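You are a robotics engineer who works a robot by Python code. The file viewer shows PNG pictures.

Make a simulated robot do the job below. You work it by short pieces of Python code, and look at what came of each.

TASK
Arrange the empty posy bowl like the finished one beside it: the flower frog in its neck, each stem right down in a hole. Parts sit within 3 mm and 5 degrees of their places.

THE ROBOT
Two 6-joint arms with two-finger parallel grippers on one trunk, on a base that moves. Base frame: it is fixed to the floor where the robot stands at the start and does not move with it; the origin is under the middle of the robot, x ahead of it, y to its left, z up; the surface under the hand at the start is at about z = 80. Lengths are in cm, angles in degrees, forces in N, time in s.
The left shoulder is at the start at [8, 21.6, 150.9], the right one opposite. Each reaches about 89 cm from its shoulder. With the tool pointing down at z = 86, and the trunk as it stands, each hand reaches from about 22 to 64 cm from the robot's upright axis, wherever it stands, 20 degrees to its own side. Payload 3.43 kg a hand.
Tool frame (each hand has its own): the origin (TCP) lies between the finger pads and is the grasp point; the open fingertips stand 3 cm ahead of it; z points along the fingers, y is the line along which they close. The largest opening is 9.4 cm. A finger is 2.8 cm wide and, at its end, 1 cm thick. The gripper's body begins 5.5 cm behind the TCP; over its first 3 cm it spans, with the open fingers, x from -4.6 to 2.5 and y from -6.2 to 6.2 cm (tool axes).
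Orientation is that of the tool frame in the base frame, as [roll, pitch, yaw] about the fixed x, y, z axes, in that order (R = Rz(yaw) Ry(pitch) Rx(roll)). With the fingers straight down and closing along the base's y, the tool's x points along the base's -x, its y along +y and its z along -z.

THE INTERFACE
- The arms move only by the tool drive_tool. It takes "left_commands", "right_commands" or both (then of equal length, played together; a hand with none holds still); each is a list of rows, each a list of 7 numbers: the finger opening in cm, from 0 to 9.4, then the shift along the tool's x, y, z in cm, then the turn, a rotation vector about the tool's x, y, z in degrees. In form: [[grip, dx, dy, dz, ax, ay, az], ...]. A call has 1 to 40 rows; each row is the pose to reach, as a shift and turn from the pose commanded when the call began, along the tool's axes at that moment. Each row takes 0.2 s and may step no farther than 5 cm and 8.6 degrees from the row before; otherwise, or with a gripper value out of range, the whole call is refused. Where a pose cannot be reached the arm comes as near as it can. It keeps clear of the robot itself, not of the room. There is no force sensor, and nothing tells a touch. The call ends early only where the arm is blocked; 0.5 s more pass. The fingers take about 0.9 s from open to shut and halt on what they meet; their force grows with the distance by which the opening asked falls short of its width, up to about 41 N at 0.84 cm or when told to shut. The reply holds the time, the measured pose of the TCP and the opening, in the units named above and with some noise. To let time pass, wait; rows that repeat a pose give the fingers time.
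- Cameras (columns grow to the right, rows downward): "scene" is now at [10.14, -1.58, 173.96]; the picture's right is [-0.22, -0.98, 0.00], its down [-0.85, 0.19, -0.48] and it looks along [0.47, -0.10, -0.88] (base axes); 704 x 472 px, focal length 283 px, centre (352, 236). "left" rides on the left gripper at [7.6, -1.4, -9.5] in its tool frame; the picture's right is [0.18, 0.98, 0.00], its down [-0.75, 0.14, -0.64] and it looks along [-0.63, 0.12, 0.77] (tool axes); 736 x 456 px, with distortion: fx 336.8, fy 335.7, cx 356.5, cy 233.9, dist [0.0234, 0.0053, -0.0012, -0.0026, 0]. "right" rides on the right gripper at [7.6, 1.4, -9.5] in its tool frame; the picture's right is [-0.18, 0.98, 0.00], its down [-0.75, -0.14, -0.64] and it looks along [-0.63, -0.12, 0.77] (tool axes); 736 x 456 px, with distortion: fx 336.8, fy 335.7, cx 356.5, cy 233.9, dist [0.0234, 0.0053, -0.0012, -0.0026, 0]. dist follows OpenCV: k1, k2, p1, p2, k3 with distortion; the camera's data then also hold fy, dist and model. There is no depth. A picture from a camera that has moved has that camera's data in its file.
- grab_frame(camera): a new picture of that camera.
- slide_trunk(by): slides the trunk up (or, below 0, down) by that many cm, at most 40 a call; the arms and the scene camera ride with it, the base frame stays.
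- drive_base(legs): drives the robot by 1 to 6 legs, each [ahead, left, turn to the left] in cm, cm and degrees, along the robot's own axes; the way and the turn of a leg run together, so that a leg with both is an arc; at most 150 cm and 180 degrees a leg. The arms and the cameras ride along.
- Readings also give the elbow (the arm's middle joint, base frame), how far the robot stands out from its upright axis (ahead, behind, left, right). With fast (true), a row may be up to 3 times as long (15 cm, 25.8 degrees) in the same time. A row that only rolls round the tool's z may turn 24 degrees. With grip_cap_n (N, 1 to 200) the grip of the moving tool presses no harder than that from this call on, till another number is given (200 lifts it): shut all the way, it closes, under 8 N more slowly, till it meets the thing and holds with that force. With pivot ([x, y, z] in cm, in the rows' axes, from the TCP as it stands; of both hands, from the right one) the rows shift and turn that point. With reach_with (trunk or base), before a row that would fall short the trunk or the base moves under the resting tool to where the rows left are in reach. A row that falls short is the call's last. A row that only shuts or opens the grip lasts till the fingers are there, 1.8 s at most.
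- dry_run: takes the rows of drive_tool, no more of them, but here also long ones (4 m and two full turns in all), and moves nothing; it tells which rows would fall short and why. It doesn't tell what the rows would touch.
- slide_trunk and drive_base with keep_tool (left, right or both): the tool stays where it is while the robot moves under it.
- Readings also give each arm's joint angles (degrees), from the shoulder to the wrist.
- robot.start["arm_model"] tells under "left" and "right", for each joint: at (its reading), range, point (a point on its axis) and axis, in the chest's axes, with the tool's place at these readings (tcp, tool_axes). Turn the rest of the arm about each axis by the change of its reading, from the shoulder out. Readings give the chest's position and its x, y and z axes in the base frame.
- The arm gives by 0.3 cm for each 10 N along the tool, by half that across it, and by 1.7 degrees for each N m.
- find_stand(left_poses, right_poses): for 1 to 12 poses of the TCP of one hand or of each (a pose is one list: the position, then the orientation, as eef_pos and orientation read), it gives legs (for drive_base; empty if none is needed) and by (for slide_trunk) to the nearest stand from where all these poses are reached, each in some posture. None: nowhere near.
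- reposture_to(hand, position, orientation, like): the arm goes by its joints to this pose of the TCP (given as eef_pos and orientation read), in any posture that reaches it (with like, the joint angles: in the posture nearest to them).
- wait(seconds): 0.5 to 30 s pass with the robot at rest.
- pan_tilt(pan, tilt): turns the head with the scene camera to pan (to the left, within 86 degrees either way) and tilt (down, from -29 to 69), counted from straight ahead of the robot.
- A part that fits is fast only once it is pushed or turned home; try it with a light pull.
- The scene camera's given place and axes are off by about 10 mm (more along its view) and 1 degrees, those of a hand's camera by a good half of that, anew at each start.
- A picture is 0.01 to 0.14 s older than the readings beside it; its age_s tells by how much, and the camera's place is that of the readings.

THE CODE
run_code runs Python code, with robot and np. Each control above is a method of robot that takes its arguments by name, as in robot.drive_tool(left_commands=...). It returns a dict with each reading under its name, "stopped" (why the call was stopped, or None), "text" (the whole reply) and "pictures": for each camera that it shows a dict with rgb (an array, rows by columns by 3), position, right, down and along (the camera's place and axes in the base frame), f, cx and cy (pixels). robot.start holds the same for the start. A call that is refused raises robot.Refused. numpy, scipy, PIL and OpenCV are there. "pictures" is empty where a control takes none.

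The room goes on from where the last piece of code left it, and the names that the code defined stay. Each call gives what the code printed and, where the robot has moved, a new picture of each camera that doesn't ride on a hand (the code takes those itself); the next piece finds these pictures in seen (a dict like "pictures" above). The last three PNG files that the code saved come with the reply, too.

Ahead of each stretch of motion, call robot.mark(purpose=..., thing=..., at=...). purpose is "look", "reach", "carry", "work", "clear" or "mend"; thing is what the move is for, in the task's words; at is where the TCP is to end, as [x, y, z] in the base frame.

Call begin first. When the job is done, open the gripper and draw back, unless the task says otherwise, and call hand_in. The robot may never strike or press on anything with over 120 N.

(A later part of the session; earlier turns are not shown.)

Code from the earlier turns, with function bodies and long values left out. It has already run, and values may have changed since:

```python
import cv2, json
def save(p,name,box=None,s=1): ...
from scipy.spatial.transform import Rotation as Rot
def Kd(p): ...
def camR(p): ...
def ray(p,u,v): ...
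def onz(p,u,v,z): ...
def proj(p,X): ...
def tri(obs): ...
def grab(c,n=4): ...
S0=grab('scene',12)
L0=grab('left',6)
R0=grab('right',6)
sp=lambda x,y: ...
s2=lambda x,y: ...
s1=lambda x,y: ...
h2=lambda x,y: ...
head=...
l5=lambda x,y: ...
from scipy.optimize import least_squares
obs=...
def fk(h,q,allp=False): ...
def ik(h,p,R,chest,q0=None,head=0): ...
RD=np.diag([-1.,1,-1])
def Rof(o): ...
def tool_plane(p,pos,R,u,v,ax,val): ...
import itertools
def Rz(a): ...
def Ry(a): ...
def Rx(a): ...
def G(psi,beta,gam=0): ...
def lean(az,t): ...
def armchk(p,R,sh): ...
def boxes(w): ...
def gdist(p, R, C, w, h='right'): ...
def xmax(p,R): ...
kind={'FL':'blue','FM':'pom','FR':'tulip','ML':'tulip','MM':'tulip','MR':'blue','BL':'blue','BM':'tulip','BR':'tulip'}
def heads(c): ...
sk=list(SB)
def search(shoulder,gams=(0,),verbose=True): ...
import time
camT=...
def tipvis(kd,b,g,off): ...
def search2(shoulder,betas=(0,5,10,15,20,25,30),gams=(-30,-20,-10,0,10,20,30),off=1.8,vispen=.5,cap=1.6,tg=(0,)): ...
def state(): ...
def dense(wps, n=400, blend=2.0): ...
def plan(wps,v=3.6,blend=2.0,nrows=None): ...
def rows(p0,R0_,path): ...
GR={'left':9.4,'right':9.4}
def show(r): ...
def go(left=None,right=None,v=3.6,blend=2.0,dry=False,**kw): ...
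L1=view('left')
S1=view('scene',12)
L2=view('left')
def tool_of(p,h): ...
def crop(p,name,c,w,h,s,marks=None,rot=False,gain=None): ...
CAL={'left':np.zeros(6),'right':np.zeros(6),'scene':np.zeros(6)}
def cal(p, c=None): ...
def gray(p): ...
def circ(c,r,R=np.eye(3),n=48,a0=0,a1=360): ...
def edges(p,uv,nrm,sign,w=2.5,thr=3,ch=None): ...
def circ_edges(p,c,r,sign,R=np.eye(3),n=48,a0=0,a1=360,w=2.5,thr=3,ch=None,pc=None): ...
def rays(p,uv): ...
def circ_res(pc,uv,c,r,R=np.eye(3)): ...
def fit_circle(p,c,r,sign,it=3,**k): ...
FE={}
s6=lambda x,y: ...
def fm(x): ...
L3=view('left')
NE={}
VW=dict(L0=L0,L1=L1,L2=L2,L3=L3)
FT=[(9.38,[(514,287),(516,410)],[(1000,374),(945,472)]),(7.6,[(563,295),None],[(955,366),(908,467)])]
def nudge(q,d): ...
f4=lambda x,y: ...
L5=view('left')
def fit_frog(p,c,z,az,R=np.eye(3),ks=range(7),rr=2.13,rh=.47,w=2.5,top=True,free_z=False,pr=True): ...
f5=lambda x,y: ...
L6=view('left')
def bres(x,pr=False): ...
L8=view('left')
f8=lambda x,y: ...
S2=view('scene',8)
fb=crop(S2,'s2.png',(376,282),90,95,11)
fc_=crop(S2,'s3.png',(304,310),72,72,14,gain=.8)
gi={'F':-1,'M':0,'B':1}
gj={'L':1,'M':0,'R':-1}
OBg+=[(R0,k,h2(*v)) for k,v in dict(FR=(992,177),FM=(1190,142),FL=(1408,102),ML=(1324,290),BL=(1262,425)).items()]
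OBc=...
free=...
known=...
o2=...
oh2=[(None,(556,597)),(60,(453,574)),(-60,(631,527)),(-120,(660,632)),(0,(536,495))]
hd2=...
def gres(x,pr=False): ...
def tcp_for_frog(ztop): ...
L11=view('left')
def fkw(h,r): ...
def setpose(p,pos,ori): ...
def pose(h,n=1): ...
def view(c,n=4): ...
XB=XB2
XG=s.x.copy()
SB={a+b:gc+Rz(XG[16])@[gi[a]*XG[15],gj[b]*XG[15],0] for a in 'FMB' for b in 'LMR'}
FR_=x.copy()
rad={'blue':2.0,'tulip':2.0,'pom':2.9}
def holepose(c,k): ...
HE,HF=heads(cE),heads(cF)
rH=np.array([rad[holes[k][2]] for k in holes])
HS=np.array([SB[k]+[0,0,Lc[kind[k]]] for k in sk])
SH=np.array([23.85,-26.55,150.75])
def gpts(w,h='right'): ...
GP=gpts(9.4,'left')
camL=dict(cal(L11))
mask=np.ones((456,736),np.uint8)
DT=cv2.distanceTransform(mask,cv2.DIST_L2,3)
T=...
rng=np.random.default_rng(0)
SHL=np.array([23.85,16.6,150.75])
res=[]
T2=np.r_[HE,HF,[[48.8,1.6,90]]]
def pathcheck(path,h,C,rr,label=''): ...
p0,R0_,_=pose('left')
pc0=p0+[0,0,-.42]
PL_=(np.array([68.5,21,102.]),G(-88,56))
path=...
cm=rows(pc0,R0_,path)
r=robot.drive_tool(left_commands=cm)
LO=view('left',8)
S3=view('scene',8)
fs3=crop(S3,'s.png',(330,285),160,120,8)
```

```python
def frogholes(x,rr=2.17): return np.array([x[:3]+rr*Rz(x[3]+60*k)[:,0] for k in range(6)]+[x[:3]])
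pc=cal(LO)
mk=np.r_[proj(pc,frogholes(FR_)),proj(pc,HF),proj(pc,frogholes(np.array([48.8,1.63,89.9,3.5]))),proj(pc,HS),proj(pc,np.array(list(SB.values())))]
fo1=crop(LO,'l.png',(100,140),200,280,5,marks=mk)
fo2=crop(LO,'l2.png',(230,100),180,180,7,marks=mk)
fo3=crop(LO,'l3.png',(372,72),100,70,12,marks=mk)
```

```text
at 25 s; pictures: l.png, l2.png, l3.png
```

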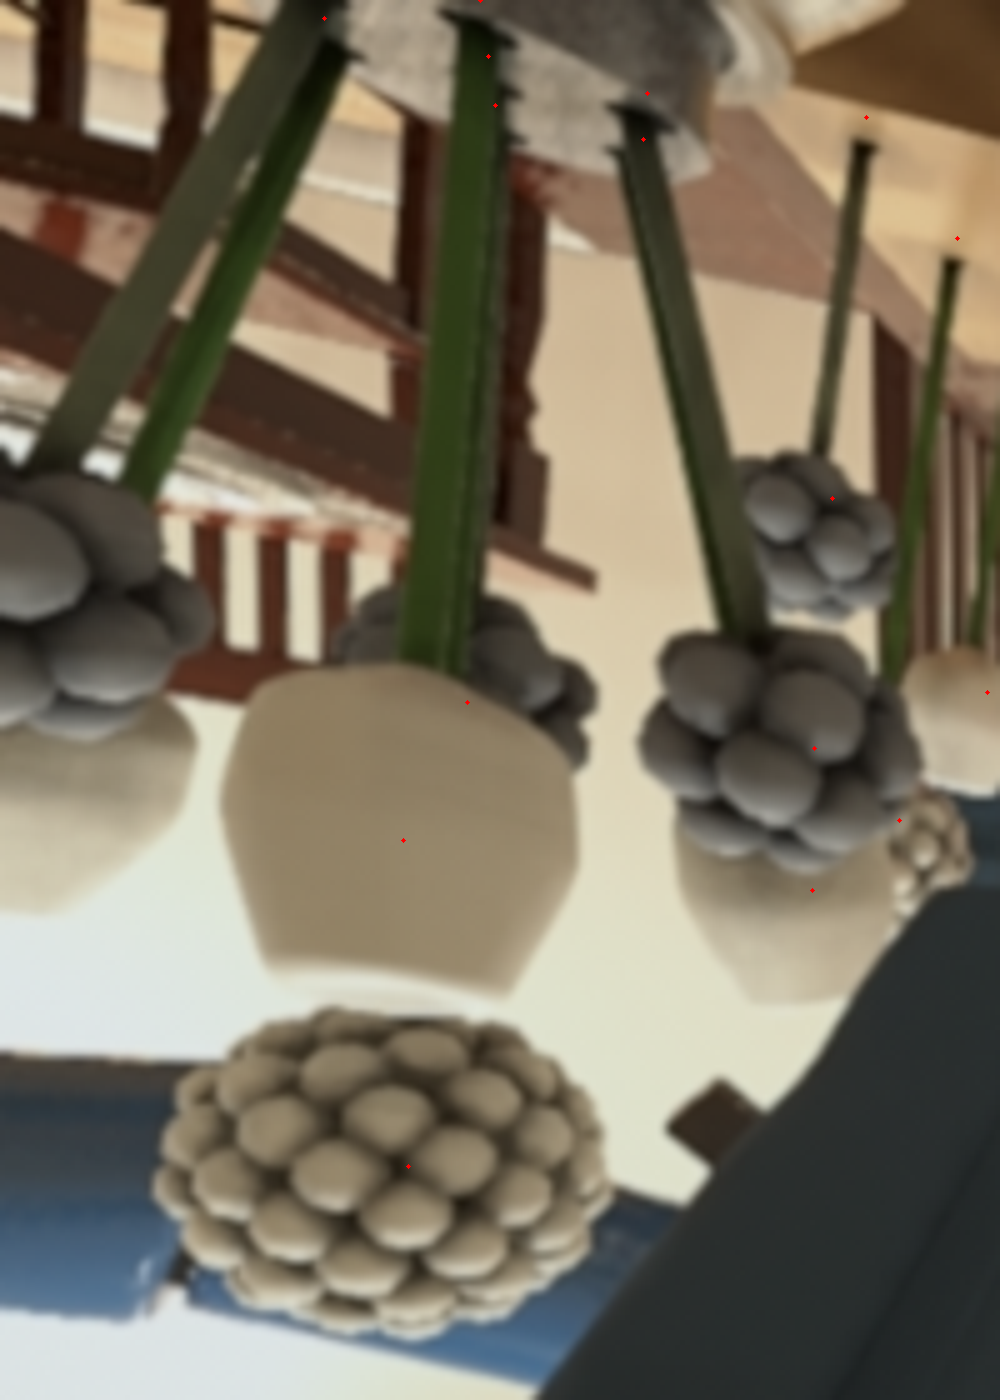

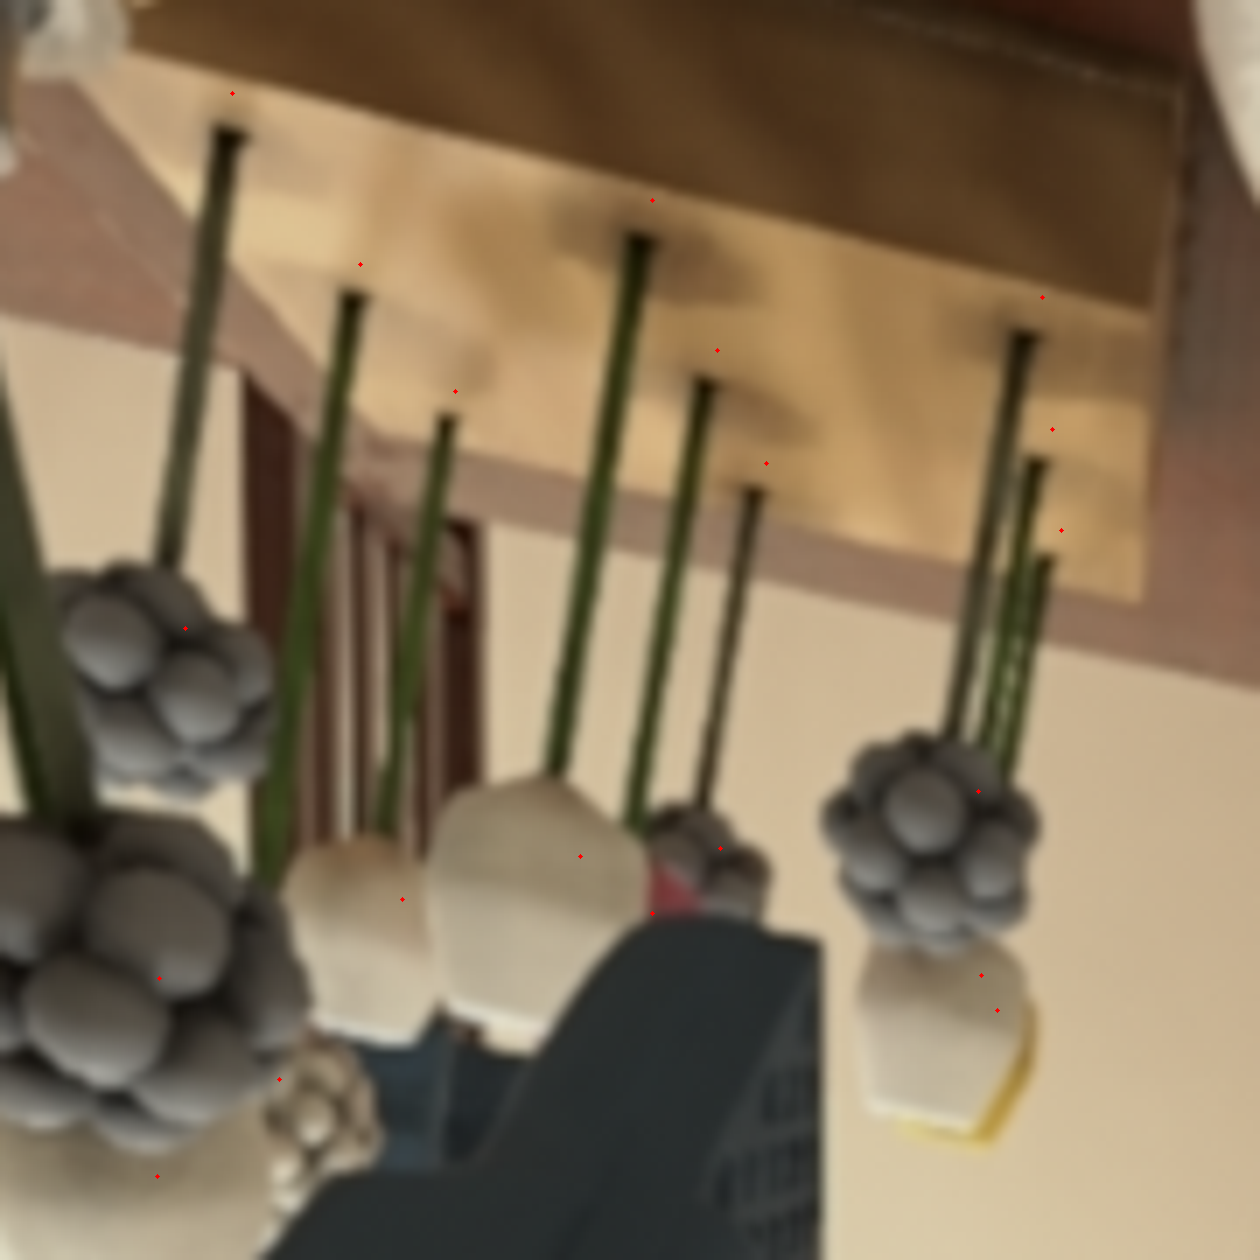

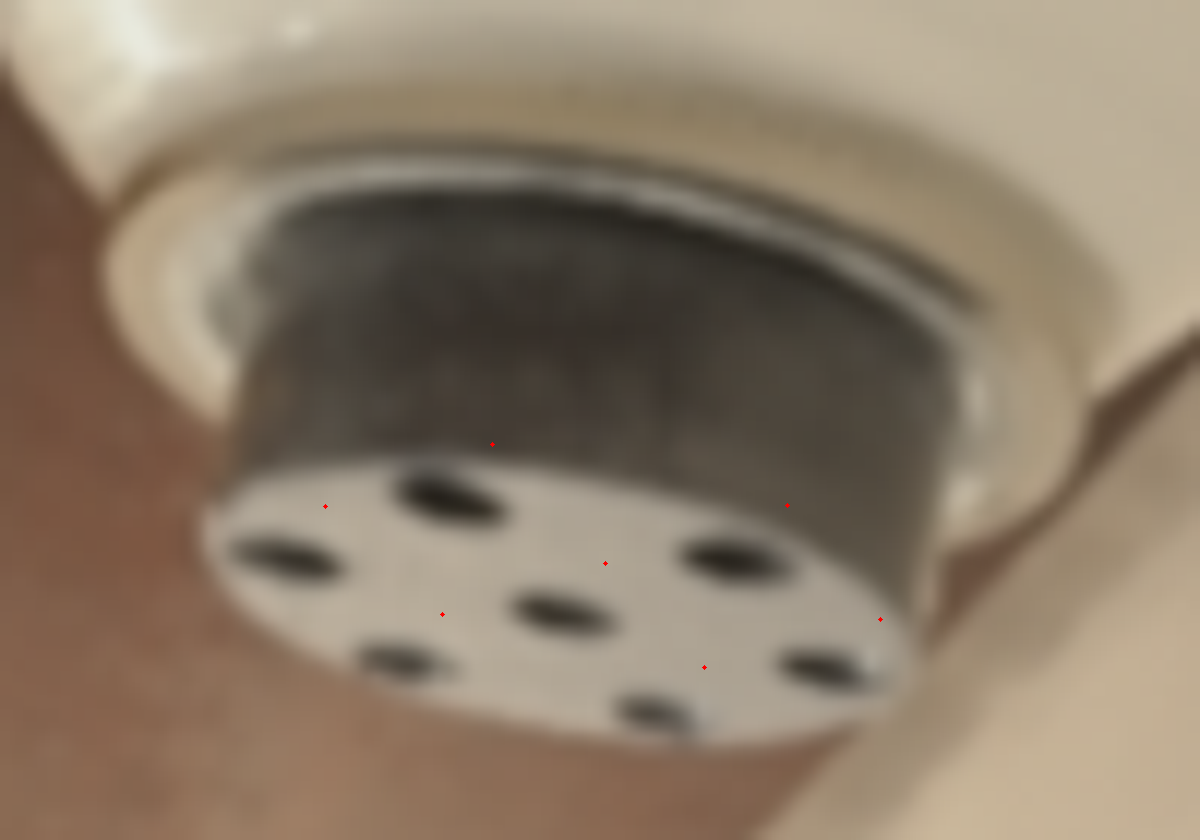

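```python
print('raw vs reading',LO['raw'][0]-LO['position'],Rot.from_matrix(LO['raw'][1]@camR(LO).T).as_rotvec(degrees=True))
for p,uv in ((L11,None),):
    x=FR_
    for k in range(7): FE['L11',k]=circ_edges(p,frogholes(x)[k],.46,1,n=20,w=3,thr=5)
VW['L11']=L11
FHO=[(LO,k,fo3(*v)) for k,v in {0:(826,669),1:(735,561),2:(451,501),3:(288,559),4:(402,662),5:(654,713),6:(562,614)}.items()]
FHO+=[(S3,k,fs3(*v)) for k,v in {0:(407,172),1:(368,205),2:(377,247),4:(467,224),5:(457,182),6:(416,215)}.items()]
OBg+=[(LO,k,fo2(*v)) for k,v in dict(FL=(230,133),FM=(353,297),FR=(448,418),ML=(639,239),MM=(706,381),MR=(753,490),BL=(1024,335),BM=(1036,462),BR=(1046,560)).items()]
OBc+=[(LO,(1,1,0),fo2(1160,318)),(LO,(1,-1,0),fo2(1143,601)),(LO,(1,1,1),fo2(1186,85))]
free['tBR']=[(LO,h2(748,239)),(S1,s6(1300,78)),(S0,sp(1050,68))];fn=list(free)
o3=[('pom',None,(385,1172)),('tulip',60,(400,835)),('blue',0,(780,750)),('blue',-120,(468,700)),('tulip',-60,(790,885))]
oh3=[(0,(640,120)),(60,(480,30)),(180,(335,52))]
VIEWS=[L0,L1,L2,L3,L5,L6,L8,L11,LO,R0,S0,S1,S2,S3]
names=dict(cl=6,cr=6,cs=6,f1=4,f2=3,f3=4,fg=3,neck=4,zf=1,bias=3,stand=7,posy=9,free=3*len(fn),nu=6*len(VIEWS))
def unpack(x,names):
    d={};i=0
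    for k,n in names.items(): d[k]=x[i:i+n];i+=n
    return d
def allres(x,pr=False):
    d=unpack(x,names);nu=d['nu'].reshape(-1,6);cc={'left':d['cl'],'right':d['cr'],'scene':d['cs']}
    pcs={id(p):nudge(cal(p,cc[p['cam']]),nu[i]) for i,p in enumerate(VIEWS)};pj=lambda p,X:proj(pcs[id(p)],X)[0]
    out={};rf,rr,rh=d['fg'];b=d['bias'];o=[]
    for (nm,k),e in FE.items():
        if len(e)==0: continue
        f=d['f3'] if nm=='L11' else d['f1'] if nm<'L5' else np.r_[d['f2'][:2],d['f1'][2],d['f2'][2]]
        pc=pcs[id(VW[nm])]
        o.append((circ_res(pc,e,f[:3],rf)-b[0] if k=='top' else (circ_res(pc,e,frogholes(f,rr)[k],rh)-b[1])*.4)*1.2)
    for nm,e in NE.items(): o.append((circ_res(pcs[id(VW[nm])],e,d['neck'][:3],d['neck'][3])-b[2])*.8)
    out['edges']=o
    out['frog3']=[(pj(p,frogholes(d['f3'],rr)[k])-uv)/.3 for p,k,uv in FHO]
    gc=d['stand'][:3];dd,yaw,hw,hh=d['stand'][3:];gp=lambda k:gc+Rz(yaw)@[gi[k[0]]*dd,gj[k[1]]*dd,0]
    out['grid']=[(pj(p,gp(k))-uv)/.6 for p,k,uv in OBg]
    out['corner']=[(pj(p,gc+Rz(yaw)@[a*hw,b_*hw,-c*hh])-uv)/.9 for p,(a,b_,c),uv in OBc]
    F=d['free'].reshape(-1,3)
    out['free']=[(pj(p,F[i])-uv)/.7 for i,n in enumerate(fn) for p,uv in free[n]]
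    out['known']=[(pj(p,X)-uv)/.45 for X,(_,p,uv) in zip([d['f1'][:3]]*2+[d['neck'][:3]]*2,known[:4])]
    cx,cy,zt,tl,az,lb,lt,lp,_=d['posy'];LL=dict(blue=lb,tulip=lt,pom=lp);o=[]
    for S,f,ob,sg in((S0,s1,obs,.7),(S2,fc_,o2,.7),(LO,fo1,o3,1.8)):
        for k,a,uv in ob:
            X=np.array([cx,cy,zt+LL[k]]) if a is None else np.array([cx,cy,zt])+rr*Rz(a+az)[:,0]+LL[k]*lean(a+az,tl)[:,2]
            o.append((pj(S,X)-f(*uv))/sg)
    for S,f,ob,sg in((S2,fc_,oh2,.5),(LO,fo1,oh3,1)):
        for a,uv in ob: o.append((pj(S,np.array([cx,cy,zt])+(0 if a is None else rr*Rz(a+az)[:,0]))-f(*uv))/sg)
    out['posy']=o;zf=d['zf'][0]
    q=cal(R0,d['cr']);T=lambda uv:tool_plane(q,R0['tp'],R0['tR'],*h2(*uv),2,zf)
    A,A2,Bq,B2=T((952,280)),T((947,397)),T((492,358)),T((535,458))
    fr=[(A[1]+Bq[1])/.1,(A[1]-Bq[1]-9.42)/.15,(Bq[0]+B2[0])/.2,(A[0]+A2[0])/.2,(A[0]-Bq[0])/.15]
    for (w,a,bb),p in zip(FT,(L0,L3)):
        q=cal(p,d['cl']);T=lambda uv:tool_plane(q,p['tp'],p['tR'],*h2(*uv),2,zf)
        A,Bq,C=T(a[0]),T(bb[0]),T(bb[1]);fr+=[(A[1]+Bq[1])/.1,(Bq[1]-A[1]-w)/.15,(Bq[0]+C[0])/.2,(A[0]-Bq[0])/.15]
    out['fing']=[np.array(fr)];zT=d['f1'][2]-4.02
    out['prior']=[d['cs']/[.7,.7,1.2,.8,.8,.8],d['cr']/[.5,.5,.6,.45,.45,.45],d['cl']/[.5,.5,.6,.45,.45,.45],b/[.2,.6,.3],[(zf-2.95)/.07,(gc[2]-hh-zT)/.15,(F[4][2]-zT)/.15,(F[5][2]-zT)/.15,(zt-d['f3'][2])/.1,d['posy'][8]],(d['f3'][:2]-d['neck'][:2])/.1]
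    out['nu']=[nu[i]/([.1,.1,.1,.1,.1,.1] if p['cam']=='scene' else [.05,.05,.05,.07,.07,.07]) for i,p in enumerate(VIEWS)]
    if pr:
        for k,v in out.items():
            v=np.concatenate(v);print(k,v.round(1) if k!='edges' else v.std())
    return np.concatenate([np.concatenate(v) for v in out.values()])
x0=np.r_[CAL['left'],CAL['right'],CAL['scene'],XB[6:9],XB[11],XB[21:24],FR_,2.8,2.17,.48,XB[13:17],2.94,XB[18:21],XG[12:19],48.8,1.6,89.9,18,3.5,9.8,12.1,16.9,0,XG[28:],79,-52,79.7,np.zeros(6*len(VIEWS))]
t0=time.time();s=least_squares(allres,x0,loss='soft_l1',max_nfev=25,x_scale='jac');print(time.time()-t0)
sd=unpack(np.sqrt(np.diag(np.linalg.inv(s.jac.T@s.jac))),names);XA=s.x.copy();D_=unpack(XA,names);allres(XA,True)
for k in names:
    if k!='nu': print(k,D_[k],'+-',sd[k])
```

```text
raw vs reading [ 0.16 -0.07 -0.09] [ 0.    0.16 -0.07]
144.9915952682495
edges 0.2910428717548806
frog3 [ 1.   0.1  0.1  0.  -1.1  0.  -0.4 -0.3  0.3 -0.   1.6  0.3 -0.5  0.1 -0.1 -0.4  0.  -0.3  0.4  0.8 -0.3  0.6 -0.7 -0.3  0.4 -0.1]
grid [ 0.1 -0.1  0.1  0.3  0.4 -0.9  0.1 -0.4  0.   0.7  0.1 -0.2  0.4 -0.4  0.2  0.   0.1  0.3 -0.2 -0.1  0.2 -1.  -0.1 -0.4  0.6  0.2 -0.2  0.9  0.2
 -0.1  0.4  0.2  1.   0.  -1.4 -0.4 -0.  -0.8 -0.3  0.2  0.1 -0.1 -0.1  0.2  0.7  0.   0.   0.1  0.5 -0.   0.4 -0.1  0.3 -0.4  0.1 -0.8]
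corner [-0.1 -0.5 -0.5 -0.2  0.3  0.8  0.4 -0.1  0.1  0.4  0.2  0.  -0.3  0.5 -0.6 -0.   0.   1.4 -0.3 -0.  -0.9  1.2 -1.5 -0.3 -0.5  0.6 -0.7 -0.5]
free [-0.7  0.4 -0.2  1.3 -1.3 -0.7  0.3  0.7 -0.1  0.5  0.2 -0.1 -0.   0.1 -0.3  0.1 -0.1  0.  -0.6  0.2  0.2 -0.6  0.1  0.3  0.   0.4  0.1 -0.4  0.
  0.   0.3 -0.8  0.4 -0.5 -0.1  0.2 -0.5  0.6 -0.1 -0.1 -0.3 -0.4]
known [-0.5  0.1 -0.1 -0.2  0.6 -1.  -0.   0.1]
posy [-0.4 -0.1  0.2 -0.4  0.4  0.1  0.2  0.2  0.6  0.3 -0.7  0.3 -0.4 -0.2 -0.1  1.3  0.6  0.4 -0.  -0.3  0.6  0.3 -0.2  0.1 -1.  -0.3  2.2 -0.1  0.
  0.2  0.8 -0.2 -0.1  0.5 -0.   0.2  0.2  0.1  1.   0.2  0.  -0.6 -0.7 -1.7 -0.2  0.8  0.3  0.1 -0.1  0.5 -1.  -0.6]
fing [ 0.2  1.1 -0.1 -0.1  0.1  0.4  1.3  0.7  0.3 -0.4  0.9  0.6  0.3]
prior [ 0.4  0.5 -0.6  0.8  0.4  1.1 -0.5  0.2 -0.4  1.6 -0.  -0.4 -1.6 -0.9  1.1  0.7  0.2 -0.6  2.5 -1.1 -0.1 -0.4  1.7 -0.  -0.8 -0.1  0.  -0.1  0.2]
nu [-0.5 -0.1  0.7 -0.5  0.2 -0.1  1.1 -0.4 -0.1 -0.1 -0.4  0.1  0.8 -0.4 -0.1 -0.1 -0.4 -0.1 -1.3  0.2 -2.2  0.1  0.6  0.   0.1  1.1 -0.1  0.2  0.
  0.2 -0.1 -1.1  1.7 -0.1 -0.3 -0.2 -0.3  0.6 -0.1  0.2  0.   0.2 -0.4 -0.3 -0.4 -0.   0.3 -0.2  0.4  0.3  0.   0.2  0.1  0.4  0.1  0.2  0.3  0.
  0.1  0.1 -0.1 -0.2 -0.  -0.2  0.1 -0.2  0.2  0.1  0.1  0.2 -0.4  0.1 -0.1 -0.1 -0.  -0.2  0.1 -0.1 -0.1  0.1 -0.   0.2  0.1  0.1]
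cl [-0.78 -0.43  0.65  0.3   0.1  -0.26] +- [0.05 0.08 0.1  0.12 0.13 0.12]
cr [-0.23  0.1  -0.21  0.72 -0.   -0.16] +- [0.1  0.12 0.21 0.36 0.28 0.21]
cs [ 0.28  0.34 -0.73  0.66  0.34  0.9 ] +- [0.44 0.39 0.32 0.22 0.26 0.17]
f1 [73.73 17.35 84.04  9.09] +- [0.08 0.05 0.12 0.32]
f2 [74.92 21.69 10.69] +- [0.08 0.08 0.28]
f3 [70.06 -0.05 90.14  3.2 ] +- [0.06 0.06 0.09 0.3 ]
fg [2.75 2.14 0.48] +- [0.03 0.01 0.01]
neck [70.07 -0.07 88.28  3.02] +- [0.08 0.06 0.16 0.03]
zf [2.92] +- [0.07]
bias [ 0.51 -0.63 -0.03] +- [0.24 0.18 0.25]
stand [ 54.16 -20.48  84.12   6.6   -1.34   8.81   3.85] +- [0.08 0.08 0.12 0.02 0.2  0.04 0.12]
posy [48.55  1.42 90.13 17.78  3.91  9.5  11.93 16.87  0.  ] +- [0.09 0.12 0.1  0.37 0.48 0.12 0.11 0.16 1.  ]
free [ 75.13 -10.56  84.17  75.15 -21.29  83.99  72.93 -10.64  80.07  72.94 -21.28  79.7   79.92  32.04  80.02  79.32 -52.34  79.91] +- [0.18 0.23 0.31 0.2  0.26 0.34 0.14 0.18 0.3  0.19 0.27 0.37 0.16 0.14 0.19 0.23 0.34 0.2 ]
at 25 s; pictures: none, as the robot has not moved
```

```python
CAL.update(left=D_['cl'].copy(),right=D_['cr'].copy(),scene=D_['cs'].copy());NU={id(p):D_['nu'].reshape(-1,6)[i] for i,p in enumerate(VIEWS)}
def cc(p): return nudge(cal(p),NU.get(id(p),np.zeros(6)))
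FR_=D_['f3'].copy();gc=D_['stand'][:3]
SB={a+b:gc+Rz(D_['stand'][4])@[gi[a]*D_['stand'][3],gj[b]*D_['stand'][3],0] for a in 'FMB' for b in 'LMR'}
hl=dict(FL=(165,680),BL=(931,842),ML=(540,905),FR=(368,938),BM=(941,1022),MR=(692,890))
HD={}
for k in sk:
    ob=[(cc(S0),*s2(*head[k])),(cc(S2),*fb(*hd2[k]))]
    if k in hl: X,e=tri(ob+[(cc(LO),*fo2(*hl[k]))]*2)
    else:
        X=np.mean([onz(*o,SB[k][2]+{'tulip':11.4,'pom':16.3}[kind[k]]) for o in ob],0);e=[0]
    HD[k]=X;print(k,X,X-SB[k],np.round(e,2))
```

```text
FL [ 47.43 -13.82  93.15] [-0.29 -0.1   9.03] [0.03 0.1  0.04 0.04]
FM [ 46.95 -20.4  100.42] [-0.61 -0.08 16.3 ] [0]
FR [ 46.92 -27.06  95.76] [-0.49 -0.14 11.64] [0.04 0.1  0.05 0.05]
ML [ 53.84 -13.92  95.72] [-0.47 -0.05 11.59] [0.06 0.03 0.03 0.03]
MM [ 53.74 -20.56  95.52] [-0.42 -0.08 11.4 ] [0]
MR [ 53.69 -27.15  93.29] [-0.31 -0.08  9.16] [0.04 0.03 0.02 0.02]
BL [ 60.49 -14.    93.31] [-0.42  0.03  9.19] [0.04 0.13 0.07 0.07]
BM [ 60.28 -20.67  95.82] [-0.48 -0.04 11.7 ] [0.04 0.06 0.05 0.05]
BR [ 60.3  -27.36  95.52] [-0.3  -0.13 11.4 ] [0]
at 25 s; pictures: none, as the robot has not moved
```

```python
TILT=18.5;AZ=3.3
holes={k:(AZ+60*i,TILT,kd) for i,(k,kd) in enumerate([('far','blue'),('farL','tulip'),('nearL','blue'),('near','tulip'),('nearR','blue'),('farR','tulip')])};holes['c']=(0,0,'pom');hk=list(holes)
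Lc={'blue':9.15,'tulip':11.65,'pom':16.5}; Lg={'blue':9.15,'tulip':11.1,'pom':16.5}
def holepose(c,k):
    az,t,_=holes[k]; R=lean(az,t); return np.array(c)+(2.11 if t else 0)*Rz(az)[:,0]+.3*R[:,2],R
cE=FR_[:3].copy();cF=D_['posy'][:3].copy()
HE,HF=heads(cE),heads(cF); rH=np.array([rad[holes[k][2]] for k in holes])
HS=np.array([HD[k] for k in sk]);SB0=dict(SB);SB={k:np.r_[HD[k][:2],SB0[k][2]] for k in sk}
for off in (1.8,1.4):
    search2(SH,gams=(-10,0,10),off=off,vispen=.2)
search2(SH,gams=(-10,0,10),off=1.5,tg=(-10,0,10),vispen=.2)
SB=SB0
```

```text
[ 23.85 -26.55 150.75] 0.8
   [0.9, 'MR', 'nearR', 10.0, 10.0, 40.0, 40.0, 1.0, 8.7, 78.3]
   [1.2, 'BM', 'near', 5.0, 0.0, -40.0, -40.0, 1.2, 1.7, 75.6]
   [1.6, 'BL', 'far', 20.0, 0.0, 0.0, 0.0, 2.0, 1.8, 36.6]
   [1.2, 'FR', 'farL', 30.0, 0.0, 70.0, 90.0, 1.7, 1.5, -26.6]
   [0.9, 'ML', 'farR', 5.0, 0.0, 0.0, 30.0, 1.0, 1.0, 75.6]
   [1.4, 'FM', 'c', 15.0, 0.0, 10.0, 10.0, 4.7, 2.8, 1.4]
   [0.9, 'FL', 'nearL', 5.0, -10.0, 30.0, 30.0, 1.5, 1.0, 81.9]
[ 23.85 -26.55 150.75] 0.91
   [0.9, 'MR', 'nearR', 10.0, 10.0, 40.0, 40.0, 1.0, 8.5, 80.2]
   [1.1, 'BM', 'near', 5.0, 0.0, -40.0, -40.0, 1.1, 1.5, 77.2]
   [1.6, 'BL', 'far', 20.0, 0.0, 0.0, 0.0, 1.7, 1.8, 38.0]
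   [1.2, 'FR', 'farL', 30.0, 0.0, 70.0, 90.0, 1.7, 1.5, -26.2]
   [0.8, 'ML', 'farR', 5.0, 0.0, 0.0, 30.0, 0.9, 0.9, 77.2]
   [0.8, 'FL', 'nearL', 0.0, -10.0, 70.0, 40.0, 1.0, 1.0, 99.7]
   [1.4, 'FM', 'c', 15.0, 0.0, 10.0, 10.0, 4.5, 2.4, 2.0]
[ 23.85 -26.55 150.75] 0.76
   [0.8, 'MR', 'far', 20.0, 10.0, 10.0, 10.0, 0.9, 1.1, 46.8]
   [1.4, 'FR', 'farL', 15.0, -10.0, 100.0, 100.0, 2.1, 1.8, 32.7]
   [1.0, 'BM', 'farR', 0.0, -10.0, 40.0, 50.0, 1.2, 1.4, 88.9]
   [1.6, 'BL', 'nearR', 0.0, 0.0, 10.0, 10.0, 2.9, 2.3, 104.0]
   [1.5, 'FM', 'c', 10.0, 10.0, 0.0, 0.0, 4.7, 1.9, 37.9]
   [1.4, 'FL', 'nearL', 15.0, -10.0, -10.0, -20.0, 1.9, 1.5, 49.8]
   [0.7, 'ML', 'near', 15.0, -10.0, 90.0, 90.0, 3.2, 0.9, 32.7]
at 25 s; pictures: none, as the robot has not moved
```

```python
def best_step(s,h,rem,placed,off=1.5,n=12000,seed=0,tgam=6,cap=1.5,prev=None):
    kd=kind[s];rng=np.random.default_rng(seed)
    gm=15 if kd=='blue' else tgam
    X=rng.uniform([-5,-gm,-60,-60],[26,gm,100,100],(n,4));best=None
    for it in range(3):
        Rg=(Rot.from_euler('ZXY',np.c_[X[:,2],X[:,1],-X[:,0]],degrees=True).as_matrix())@RD
        Rq=(Rot.from_euler('ZXY',np.c_[X[:,3],X[:,1],-X[:,0]],degrees=True).as_matrix())@RD
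        w=2*rad[kd]+1.0;g=HD[s]+[0,0,Lg[kd]-Lc[kd]];p=g-off*Rg[:,:,2]
        o=[(HD[k],rad[kind[k]]) for k in sk if k!=s and(k in rem or k in('MM','BR'))]+[(HE[hk.index(k)],rH[hk.index(k)]) for k in placed]+list(zip(HF,rH+.5))
        C=np.array([a for a,b in o]);rr=np.array([b for a,b in o]);m=np.linalg.norm(C-g,axis=1)<19
        c1=np.min([(gdist(p+[0,0,u],Rg,C[m],w)-rr[m]).min(1) for u in(0,2,4)],0)
        for u in(0,5,8):
            D,wp=armchk(p+[0,0,u],Rg,SH);c1=np.minimum(c1,np.minimum(67.5-D,(114-wp)*.7))
        oo,Rh=holepose(cE,h);R=Rh@Rq;p2=oo+Rh[:,2]*Lg[kd]-off*R[:,:,2]
        o=[(HE[hk.index(k)],rH[hk.index(k)]) for k in placed]+list(zip(HF,rH+.5));C=np.array([a for a,b in o]);rr=np.array([b for a,b in o]);m=np.linalg.norm(C-oo-Rh[:,2]*Lg[kd],axis=1)<24
        c2=np.min([(gdist(p2+u*Rh[:,2],R,C[m],w-.2)-rr[m]).min(1) for u in(0,2,4)],0) if m.any() else np.full(len(X),9.)
        c2=np.minimum(c2,82.5-xmax(p2+5*Rh[:,2],R))
        for u in(0,5):
            D,wp=armchk(p2+u*Rh[:,2],R,SH);c2=np.minimum(c2,np.minimum(67.5-D,(114-wp)*.7))
        tip=np.array([0,0,off])-(Lg[kd]+3.3)*Rg[:,2,:];v=proj(camT,tip)[:,1]
        sc=np.minimum(np.minimum(c1,c2),cap)+.1*np.minimum(c1,2.5)+.1*np.minimum(c2,2.5)-.002*np.abs(X[:,2]-X[:,3])-.001*np.abs(X[:,2]-(10 if prev is None else prev))-.008*np.abs(X[:,1])-.015*np.clip(25-v,0,25)
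        i=np.argsort(-sc)[:30];best=(X[i[0]].round(0),c1[i[0]].round(2),c2[i[0]].round(2),v[i[0]].round(0))
        X=np.clip(np.repeat(X[i],60,0)+rng.normal(size=(1800,4))*[2,2,5,5]/(it+1),[-5,-gm,-70,-70],[26,gm,105,105])
    return best
def run_order(order):
    rem=[s for s,h in order];placed=[];out=[];prev=None
    for s_,h in order:
        b=best_step(s_,h,rem,placed,n=4000,prev=prev);print(s_,h,b);out.append(b);rem.remove(s_);placed.append(h);prev=b[0][3]
    return out
t0=time.time()
O1=[('MR','far'),('FR','farR'),('BM','farL'),('BL','nearL'),('FM','c'),('ML','near'),('FL','nearR')];run_order(O1);print(time.time()-t0)
O2=[('FR','farL'),('MR','far'),('BM','farR'),('BL','nearL'),('FM','c'),('ML','near'),('FL','nearR')];run_order(O2);print()
O3=[('MR','far'),('FR','farL'),('BM','farR'),('BL','nearL'),('FM','c'),('ML','near'),('FL','nearR')];run_order(O3);print()
O4=[('MR','nearL'),('BM','near'),('BL','far'),('FR','farL'),('ML','farR'),('FM','c'),('FL','nearR')];run_order(O4);
```

```text
MR far (array([24., 11., 10.,  2.]), np.float64(0.92), np.float64(1.76), np.float64(25.0))
FR farR (array([16., -5., 74., 72.]), np.float64(1.78), np.float64(2.0), np.float64(26.0))
BM farL (array([ 15.,   6., -38., -28.]), np.float64(0.99), np.float64(1.0), np.float64(40.0))
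BL nearL (array([ 5., -0., -4., -2.]), np.float64(3.06), np.float64(2.5), np.float64(83.0))
FM c (array([ 11.,   6., -11., -11.]), np.float64(2.52), np.float64(2.51), np.float64(23.0))
ML near (array([ 6., -4., 47., 42.]), np.float64(1.25), np.float64(1.25), np.float64(66.0))
FL nearR (array([  6.,  15., -24., -25.]), np.float64(4.14), np.float64(1.11), np.float64(92.0))
2.801194429397583
FR farL (array([16., -3., 84., 71.]), np.float64(1.25), np.float64(2.61), np.float64(26.0))
MR far (array([ 26.,  15.,   7., -30.]), np.float64(0.88), np.float64(0.49), np.float64(24.0))
BM farR (array([ 9., -3., -5., 39.]), np.float64(1.14), np.float64(1.27), np.float64(56.0))
BL nearL (array([ 6.,  0., 11., 10.]), np.float64(2.57), np.float64(2.53), np.float64(81.0))
FM c (array([11.,  6., -9., -9.]), np.float64(2.39), np.float64(2.44), np.float64(24.0))
ML near (array([ 6., -4., 47., 42.]), np.float64(1.25), np.float64(1.25), np.float64(66.0))
FL nearR (array([  6.,  15., -24., -25.]), np.float64(4.14), np.float64(1.11), np.float64(92.0))

MR far (array([24., 11., 10.,  2.]), np.float64(0.92), np.float64(1.76), np.float64(25.0))
FR farL (array([16., -6., 86., 97.]), np.float64(2.06), np.float64(1.63), np.float64(25.0))
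BM farR (array([ 2., -6., 40., 84.]), np.float64(1.18), np.float64(1.56), np.float64(81.0))
BL nearL (array([ 6.,  0., 11., 10.]), np.float64(2.57), np.float64(2.53), np.float64(81.0))
FM c (array([11.,  6., -9., -9.]), np.float64(2.39), np.float64(2.44), np.float64(24.0))
ML near (array([ 6., -4., 47., 42.]), np.float64(1.25), np.float64(1.25), np.float64(66.0))
FL nearR (array([  6.,  15., -24., -25.]), np.float64(4.14), np.float64(1.11), np.float64(92.0))

MR nearL (array([ 9.,  8., 41., 39.]), np.float64(1.04), np.float64(3.05), np.float64(77.0))
BM near (array([ 1., -6., 39., 66.]), np.float64(1.21), np.float64(2.38), np.float64(84.0))
BL far (array([21.,  1., -0.,  0.]), np.float64(1.67), np.float64(1.49), np.float64(26.0))
FR farL (array([ 18.,   6.,  56., -30.]), np.float64(1.12), np.float64(1.08), np.float64(26.0))
ML farR (array([ 12.,   3., -45.,  34.]), np.float64(1.16), np.float64(1.18), np.float64(48.0))
FM c (array([ 11.,   6., -11., -12.]), np.float64(2.3), np.float64(2.56), np.float64(24.0))
FL nearR (array([  6.,  15., -24., -25.]), np.float64(4.14), np.float64(1.11), np.float64(91.0))
at 25 s; pictures: none, as the robot has not moved
```

```python
REM=set(sk);PLACED={}
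def obst(skip=None):
    o=[(k,HD[k],rad[kind[k]]) for k in sk if k in REM and k!=skip]+[('new '+k,v,rad[holes[k][2]]) for k,v in PLACED.items() if k!=skip]+[('fin '+k,HF[i],rH[i]) for i,k in enumerate(hk)]
    return [a[0] for a in o],np.array([a[1] for a in o]),np.array([a[2] for a in o])
def stems(skip=None):
    o=[(k,SB[k],HD[k]) for k in sk if k in REM and k!=skip]+[('new '+k,holepose(cE,k)[0],v) for k,v in PLACED.items() if k!=skip]+[('fin '+k,holepose(cF,k)[0],HF[i]) for i,k in enumerate(hk)]
    return [n for n,a,b in o for t in range(16)],np.array([a+(b-a)*t/15 for n,a,b in o for t in range(16)])
def check(wps,skip=None,held=None,blend=2.0,label=''):
    t,X=dense(wps,n=80,blend=blend);p=X[:,:3];R=Rot.from_quat(X[:,3:7]).as_matrix();nm,C,rr=obst(skip)
    d=np.array([gdist(p[i:i+1],R[i:i+1],C,max(X[i,7],3.5 if held is None else 2*held[2]))[0]-rr for i in range(len(p))])
    D,wp=armchk(p,R,SH);j=d.min(0).argsort()[:2]
    print(label,'hand:',[(nm[k],round(float(d[:,k].min()),2),int(d[:,k].argmin())) for k in j],'xmax',xmax(p,R).max().round(1),'D',D.max().round(1),'wp',wp.max().round(1),int(wp.argmax()),'len',t[-1].round(1))
    if held is not None:
        hc,tip,hr=held;pts=np.array([hc+(tip-hc)*u for u in np.linspace(0,1,25)]);pr=np.r_[hr,np.full(24,.3)]
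        W=p[:,None]+np.einsum('nij,mj->nmi',R,pts);sn,SP=stems(skip)
        d1=(np.linalg.norm(W[:,:,None]-C,axis=-1)-rr-pr[None,:,None]).min(1);d2=(np.linalg.norm(W[:,:,None]-SP,axis=-1)-.3-pr[None,:,None]).min(1)
        j=d1.min(0).argsort()[:2];k2=d2.min(0).argmin();T=W[:,-1];rb=np.hypot(*(T[:,:2]-cE[:2]).T)
        top=np.where(rb<3.1,cE[2],np.where(rb<4.3,88.5,np.where(rb<7.2,87.5,80)))
        print('   flower:',[(nm[k],round(float(d1[:,k].min()),2),int(d1[:,k].argmin())) for k in j],'stem',sn[k2],d2.min().round(2),int(d2[:,k2].argmin()),'tip over bowl',(T[:,2]-top).min().round(2),int((T[:,2]-top).argmin()))
def cur(h='right'): p,R,_=pose(h);return (p,R,GR[h])
Rg=G(10,22,11);pg=HD['MR']-1.5*Rg[:,2];w=5.1
for a in (0,.5,1):
    pre=pg+5*((1-a)*np.array([0,0,1])-a*Rg[:,2]);check([(pre,Rg,w),(pg,Rg,w)],'MR',label=str(a))
pre=pg+4.8*(.5*np.array([0,0,1])-.5*Rg[:,2])
wp1=[(np.array([49,-33.5,102.5]),G(5,11,6),6.5),(pre,Rg,w)];check([cur()]+wp1);print(go(right=wp1,dry=True))
```

```text
0 hand: [('MM', 0.78, 35), ('FM', 0.91, 68)] xmax 56.5 D 44.0 wp 85.8 0 len 5.0
0.5 hand: [('MM', 0.94, 79), ('FM', 0.95, 72)] xmax 56.5 D 44.0 wp 85.8 0 len 4.9
1 hand: [('MM', 0.94, 79), ('FM', 0.97, 77)] xmax 56.5 D 44.0 wp 85.8 0 len 5.0
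 hand: [('FR', 1.54, 55), ('MR', 1.73, 79)] xmax 55.7 D 39.8 wp 106.5 0 len 13.8
every row is in reach
at 25 s; pictures: scene
```

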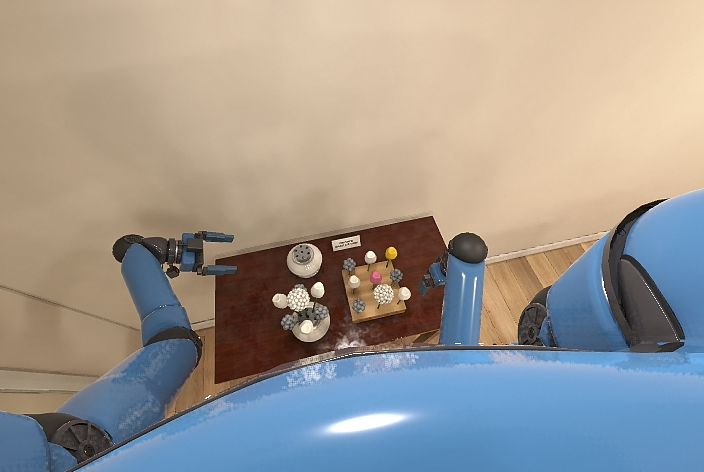

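```python
wp1=[(np.array([49,-34,103.]),G(5,11,6),5.6),(pre,Rg,w)]
check([cur(),(wp1[0][0],wp1[0][1],9.4),(pre,Rg,7)])
robot.mark(purpose='reach',thing='blue flower stem',at=list(pg))
r=go(right=wp1,v=3)
def overlay(p,name,c=None,w=360,h=260,s=3,extra=None):
    pc=cc(p);mk=[]
    for n,X,rr in zip(*obst()):
        v=X-pc['position'];dist=np.linalg.norm(v)
        if v@pc['along']<.5*dist: continue
        Rv=Rot.align_vectors([v/dist],[[0,0,1]])[0].as_matrix();k=np.sqrt(1-(rr/dist)**2)
        mk.append(proj(pc,circ(pc['position']+v*k*k,rr*k,Rv,n=24)))
    if extra is not None: mk.append(proj(pc,extra))
    return crop(p,name,c or (368,h/2),w,h,s,marks=np.concatenate(mk))
R2=view('right');f=overlay(R2,'r.png',w=700,h=340,s=2,extra=np.array(list(SB.values())));print(pre,R2['tp'])
LO2=view('left');save(LO2,'l.png',(0,0,400,330),3)
```

```text
hand: [('MM', 1.22, 79), ('FM', 1.24, 79)] xmax 55.7 D 39.8 wp 106.5 0 len 14.4
t 26.4 stopped None
left [68.58, 20.9, 102.05] [-179.3, 56.1, 92.8] 9.39 [26.0, 22.6, 0.0, 64.6, 52.9, -107.9, -105.8]
right [52.3, -28.12, 99.14] [168.1, 21.3, -174.5] 5.07 [16.6, -20.9, 0.0, 121.6, 19.1, -85.6, -23.3]
[ 52.37 -28.09  99.23] [ 52.3  -28.12  99.14]
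at 26 s; pictures: scene, r.png, l.png
```

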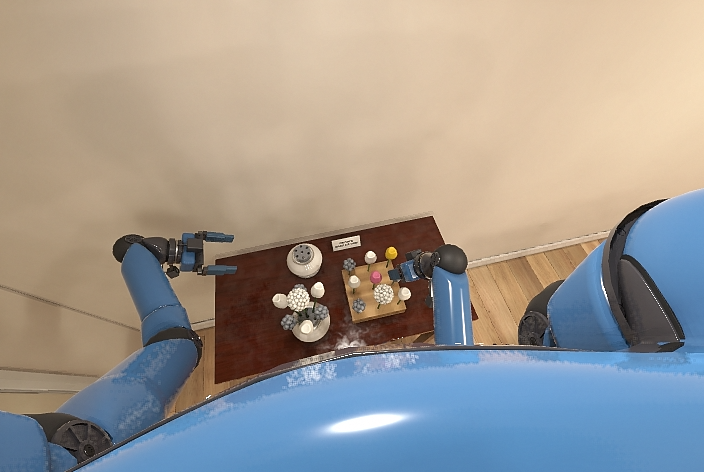

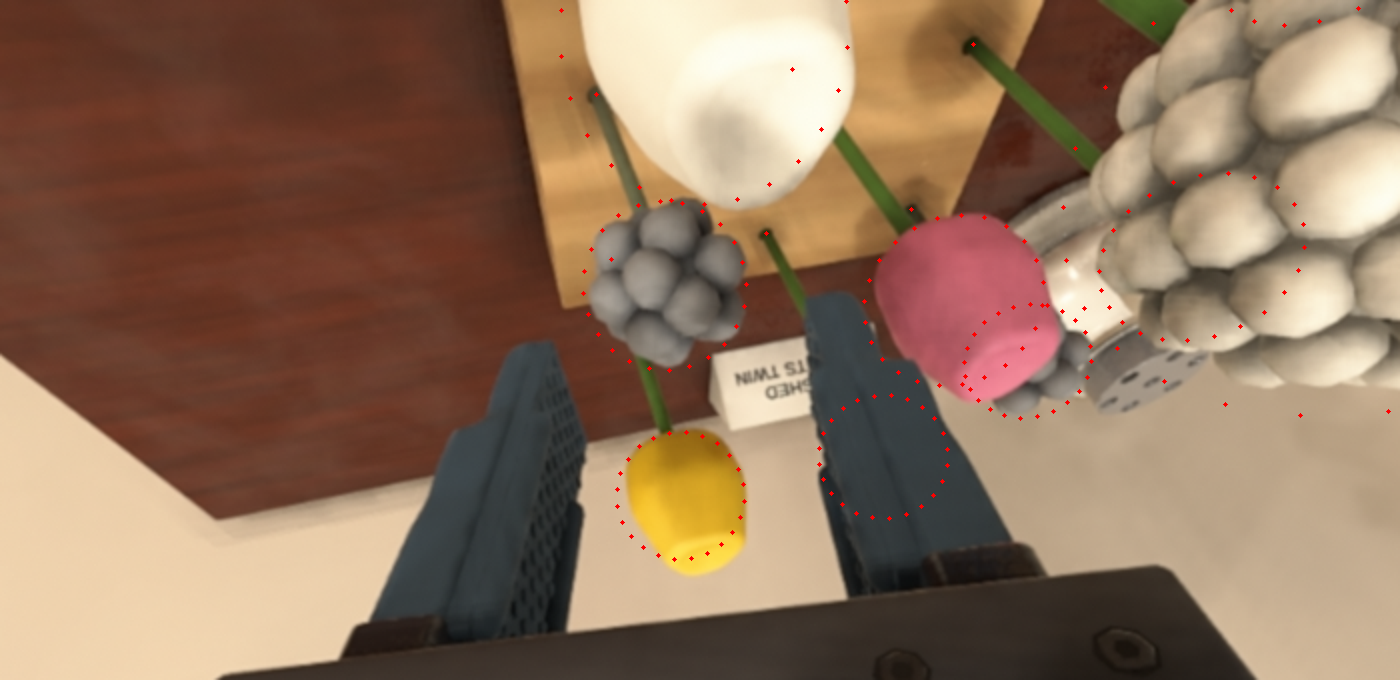

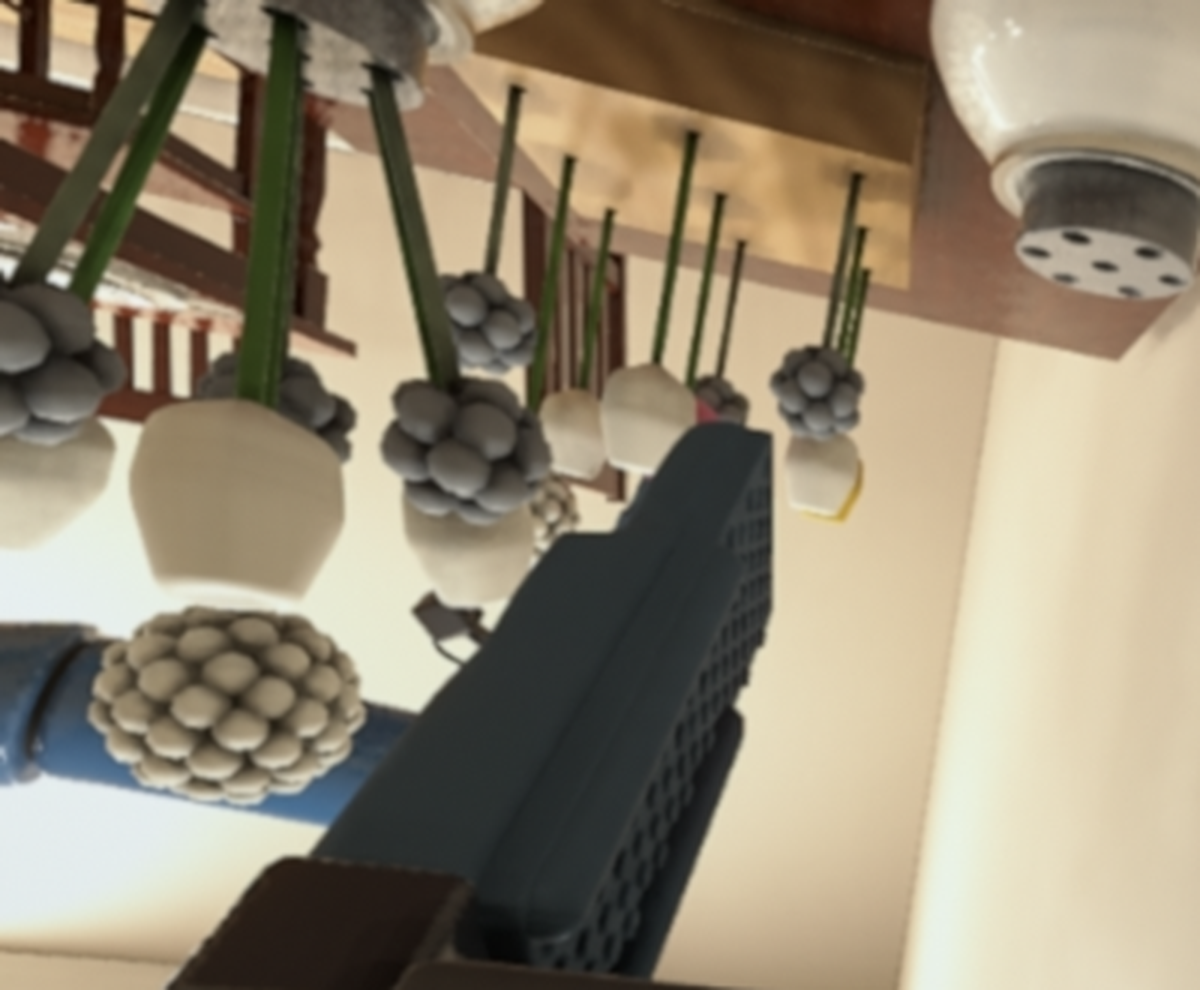

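```python
robot.mark(purpose='reach',thing='blue flower stem',at=list(pg))
r=go(right=[(pg,Rg,w)],v=2)
R3=view('right');f=overlay(R3,'r.png',w=700,h=340,s=2,extra=np.array(list(SB.values())));print(pg,R3['tp'])
fr2=crop(R2,'r2.png',proj(cc(R2),cE)[0],90,70,12,marks=proj(cc(R2),frogholes(FR_,2.14)))
```

```text
t 27.7 stopped None
left [68.57, 20.91, 102.05] [-179.3, 56.1, 92.8] 9.39 [26.0, 22.6, 0.0, 64.6, 52.9, -107.9, -105.8]
right [53.35, -27.55, 94.77] [168.2, 21.8, -174.5] 5.07 [14.5, -20.0, 0.0, 113.0, 19.0, -77.1, -24.0]
[ 53.19 -27.51  94.65] [ 53.35 -27.55  94.77]
at 28 s; pictures: scene, r.png, r2.png
```

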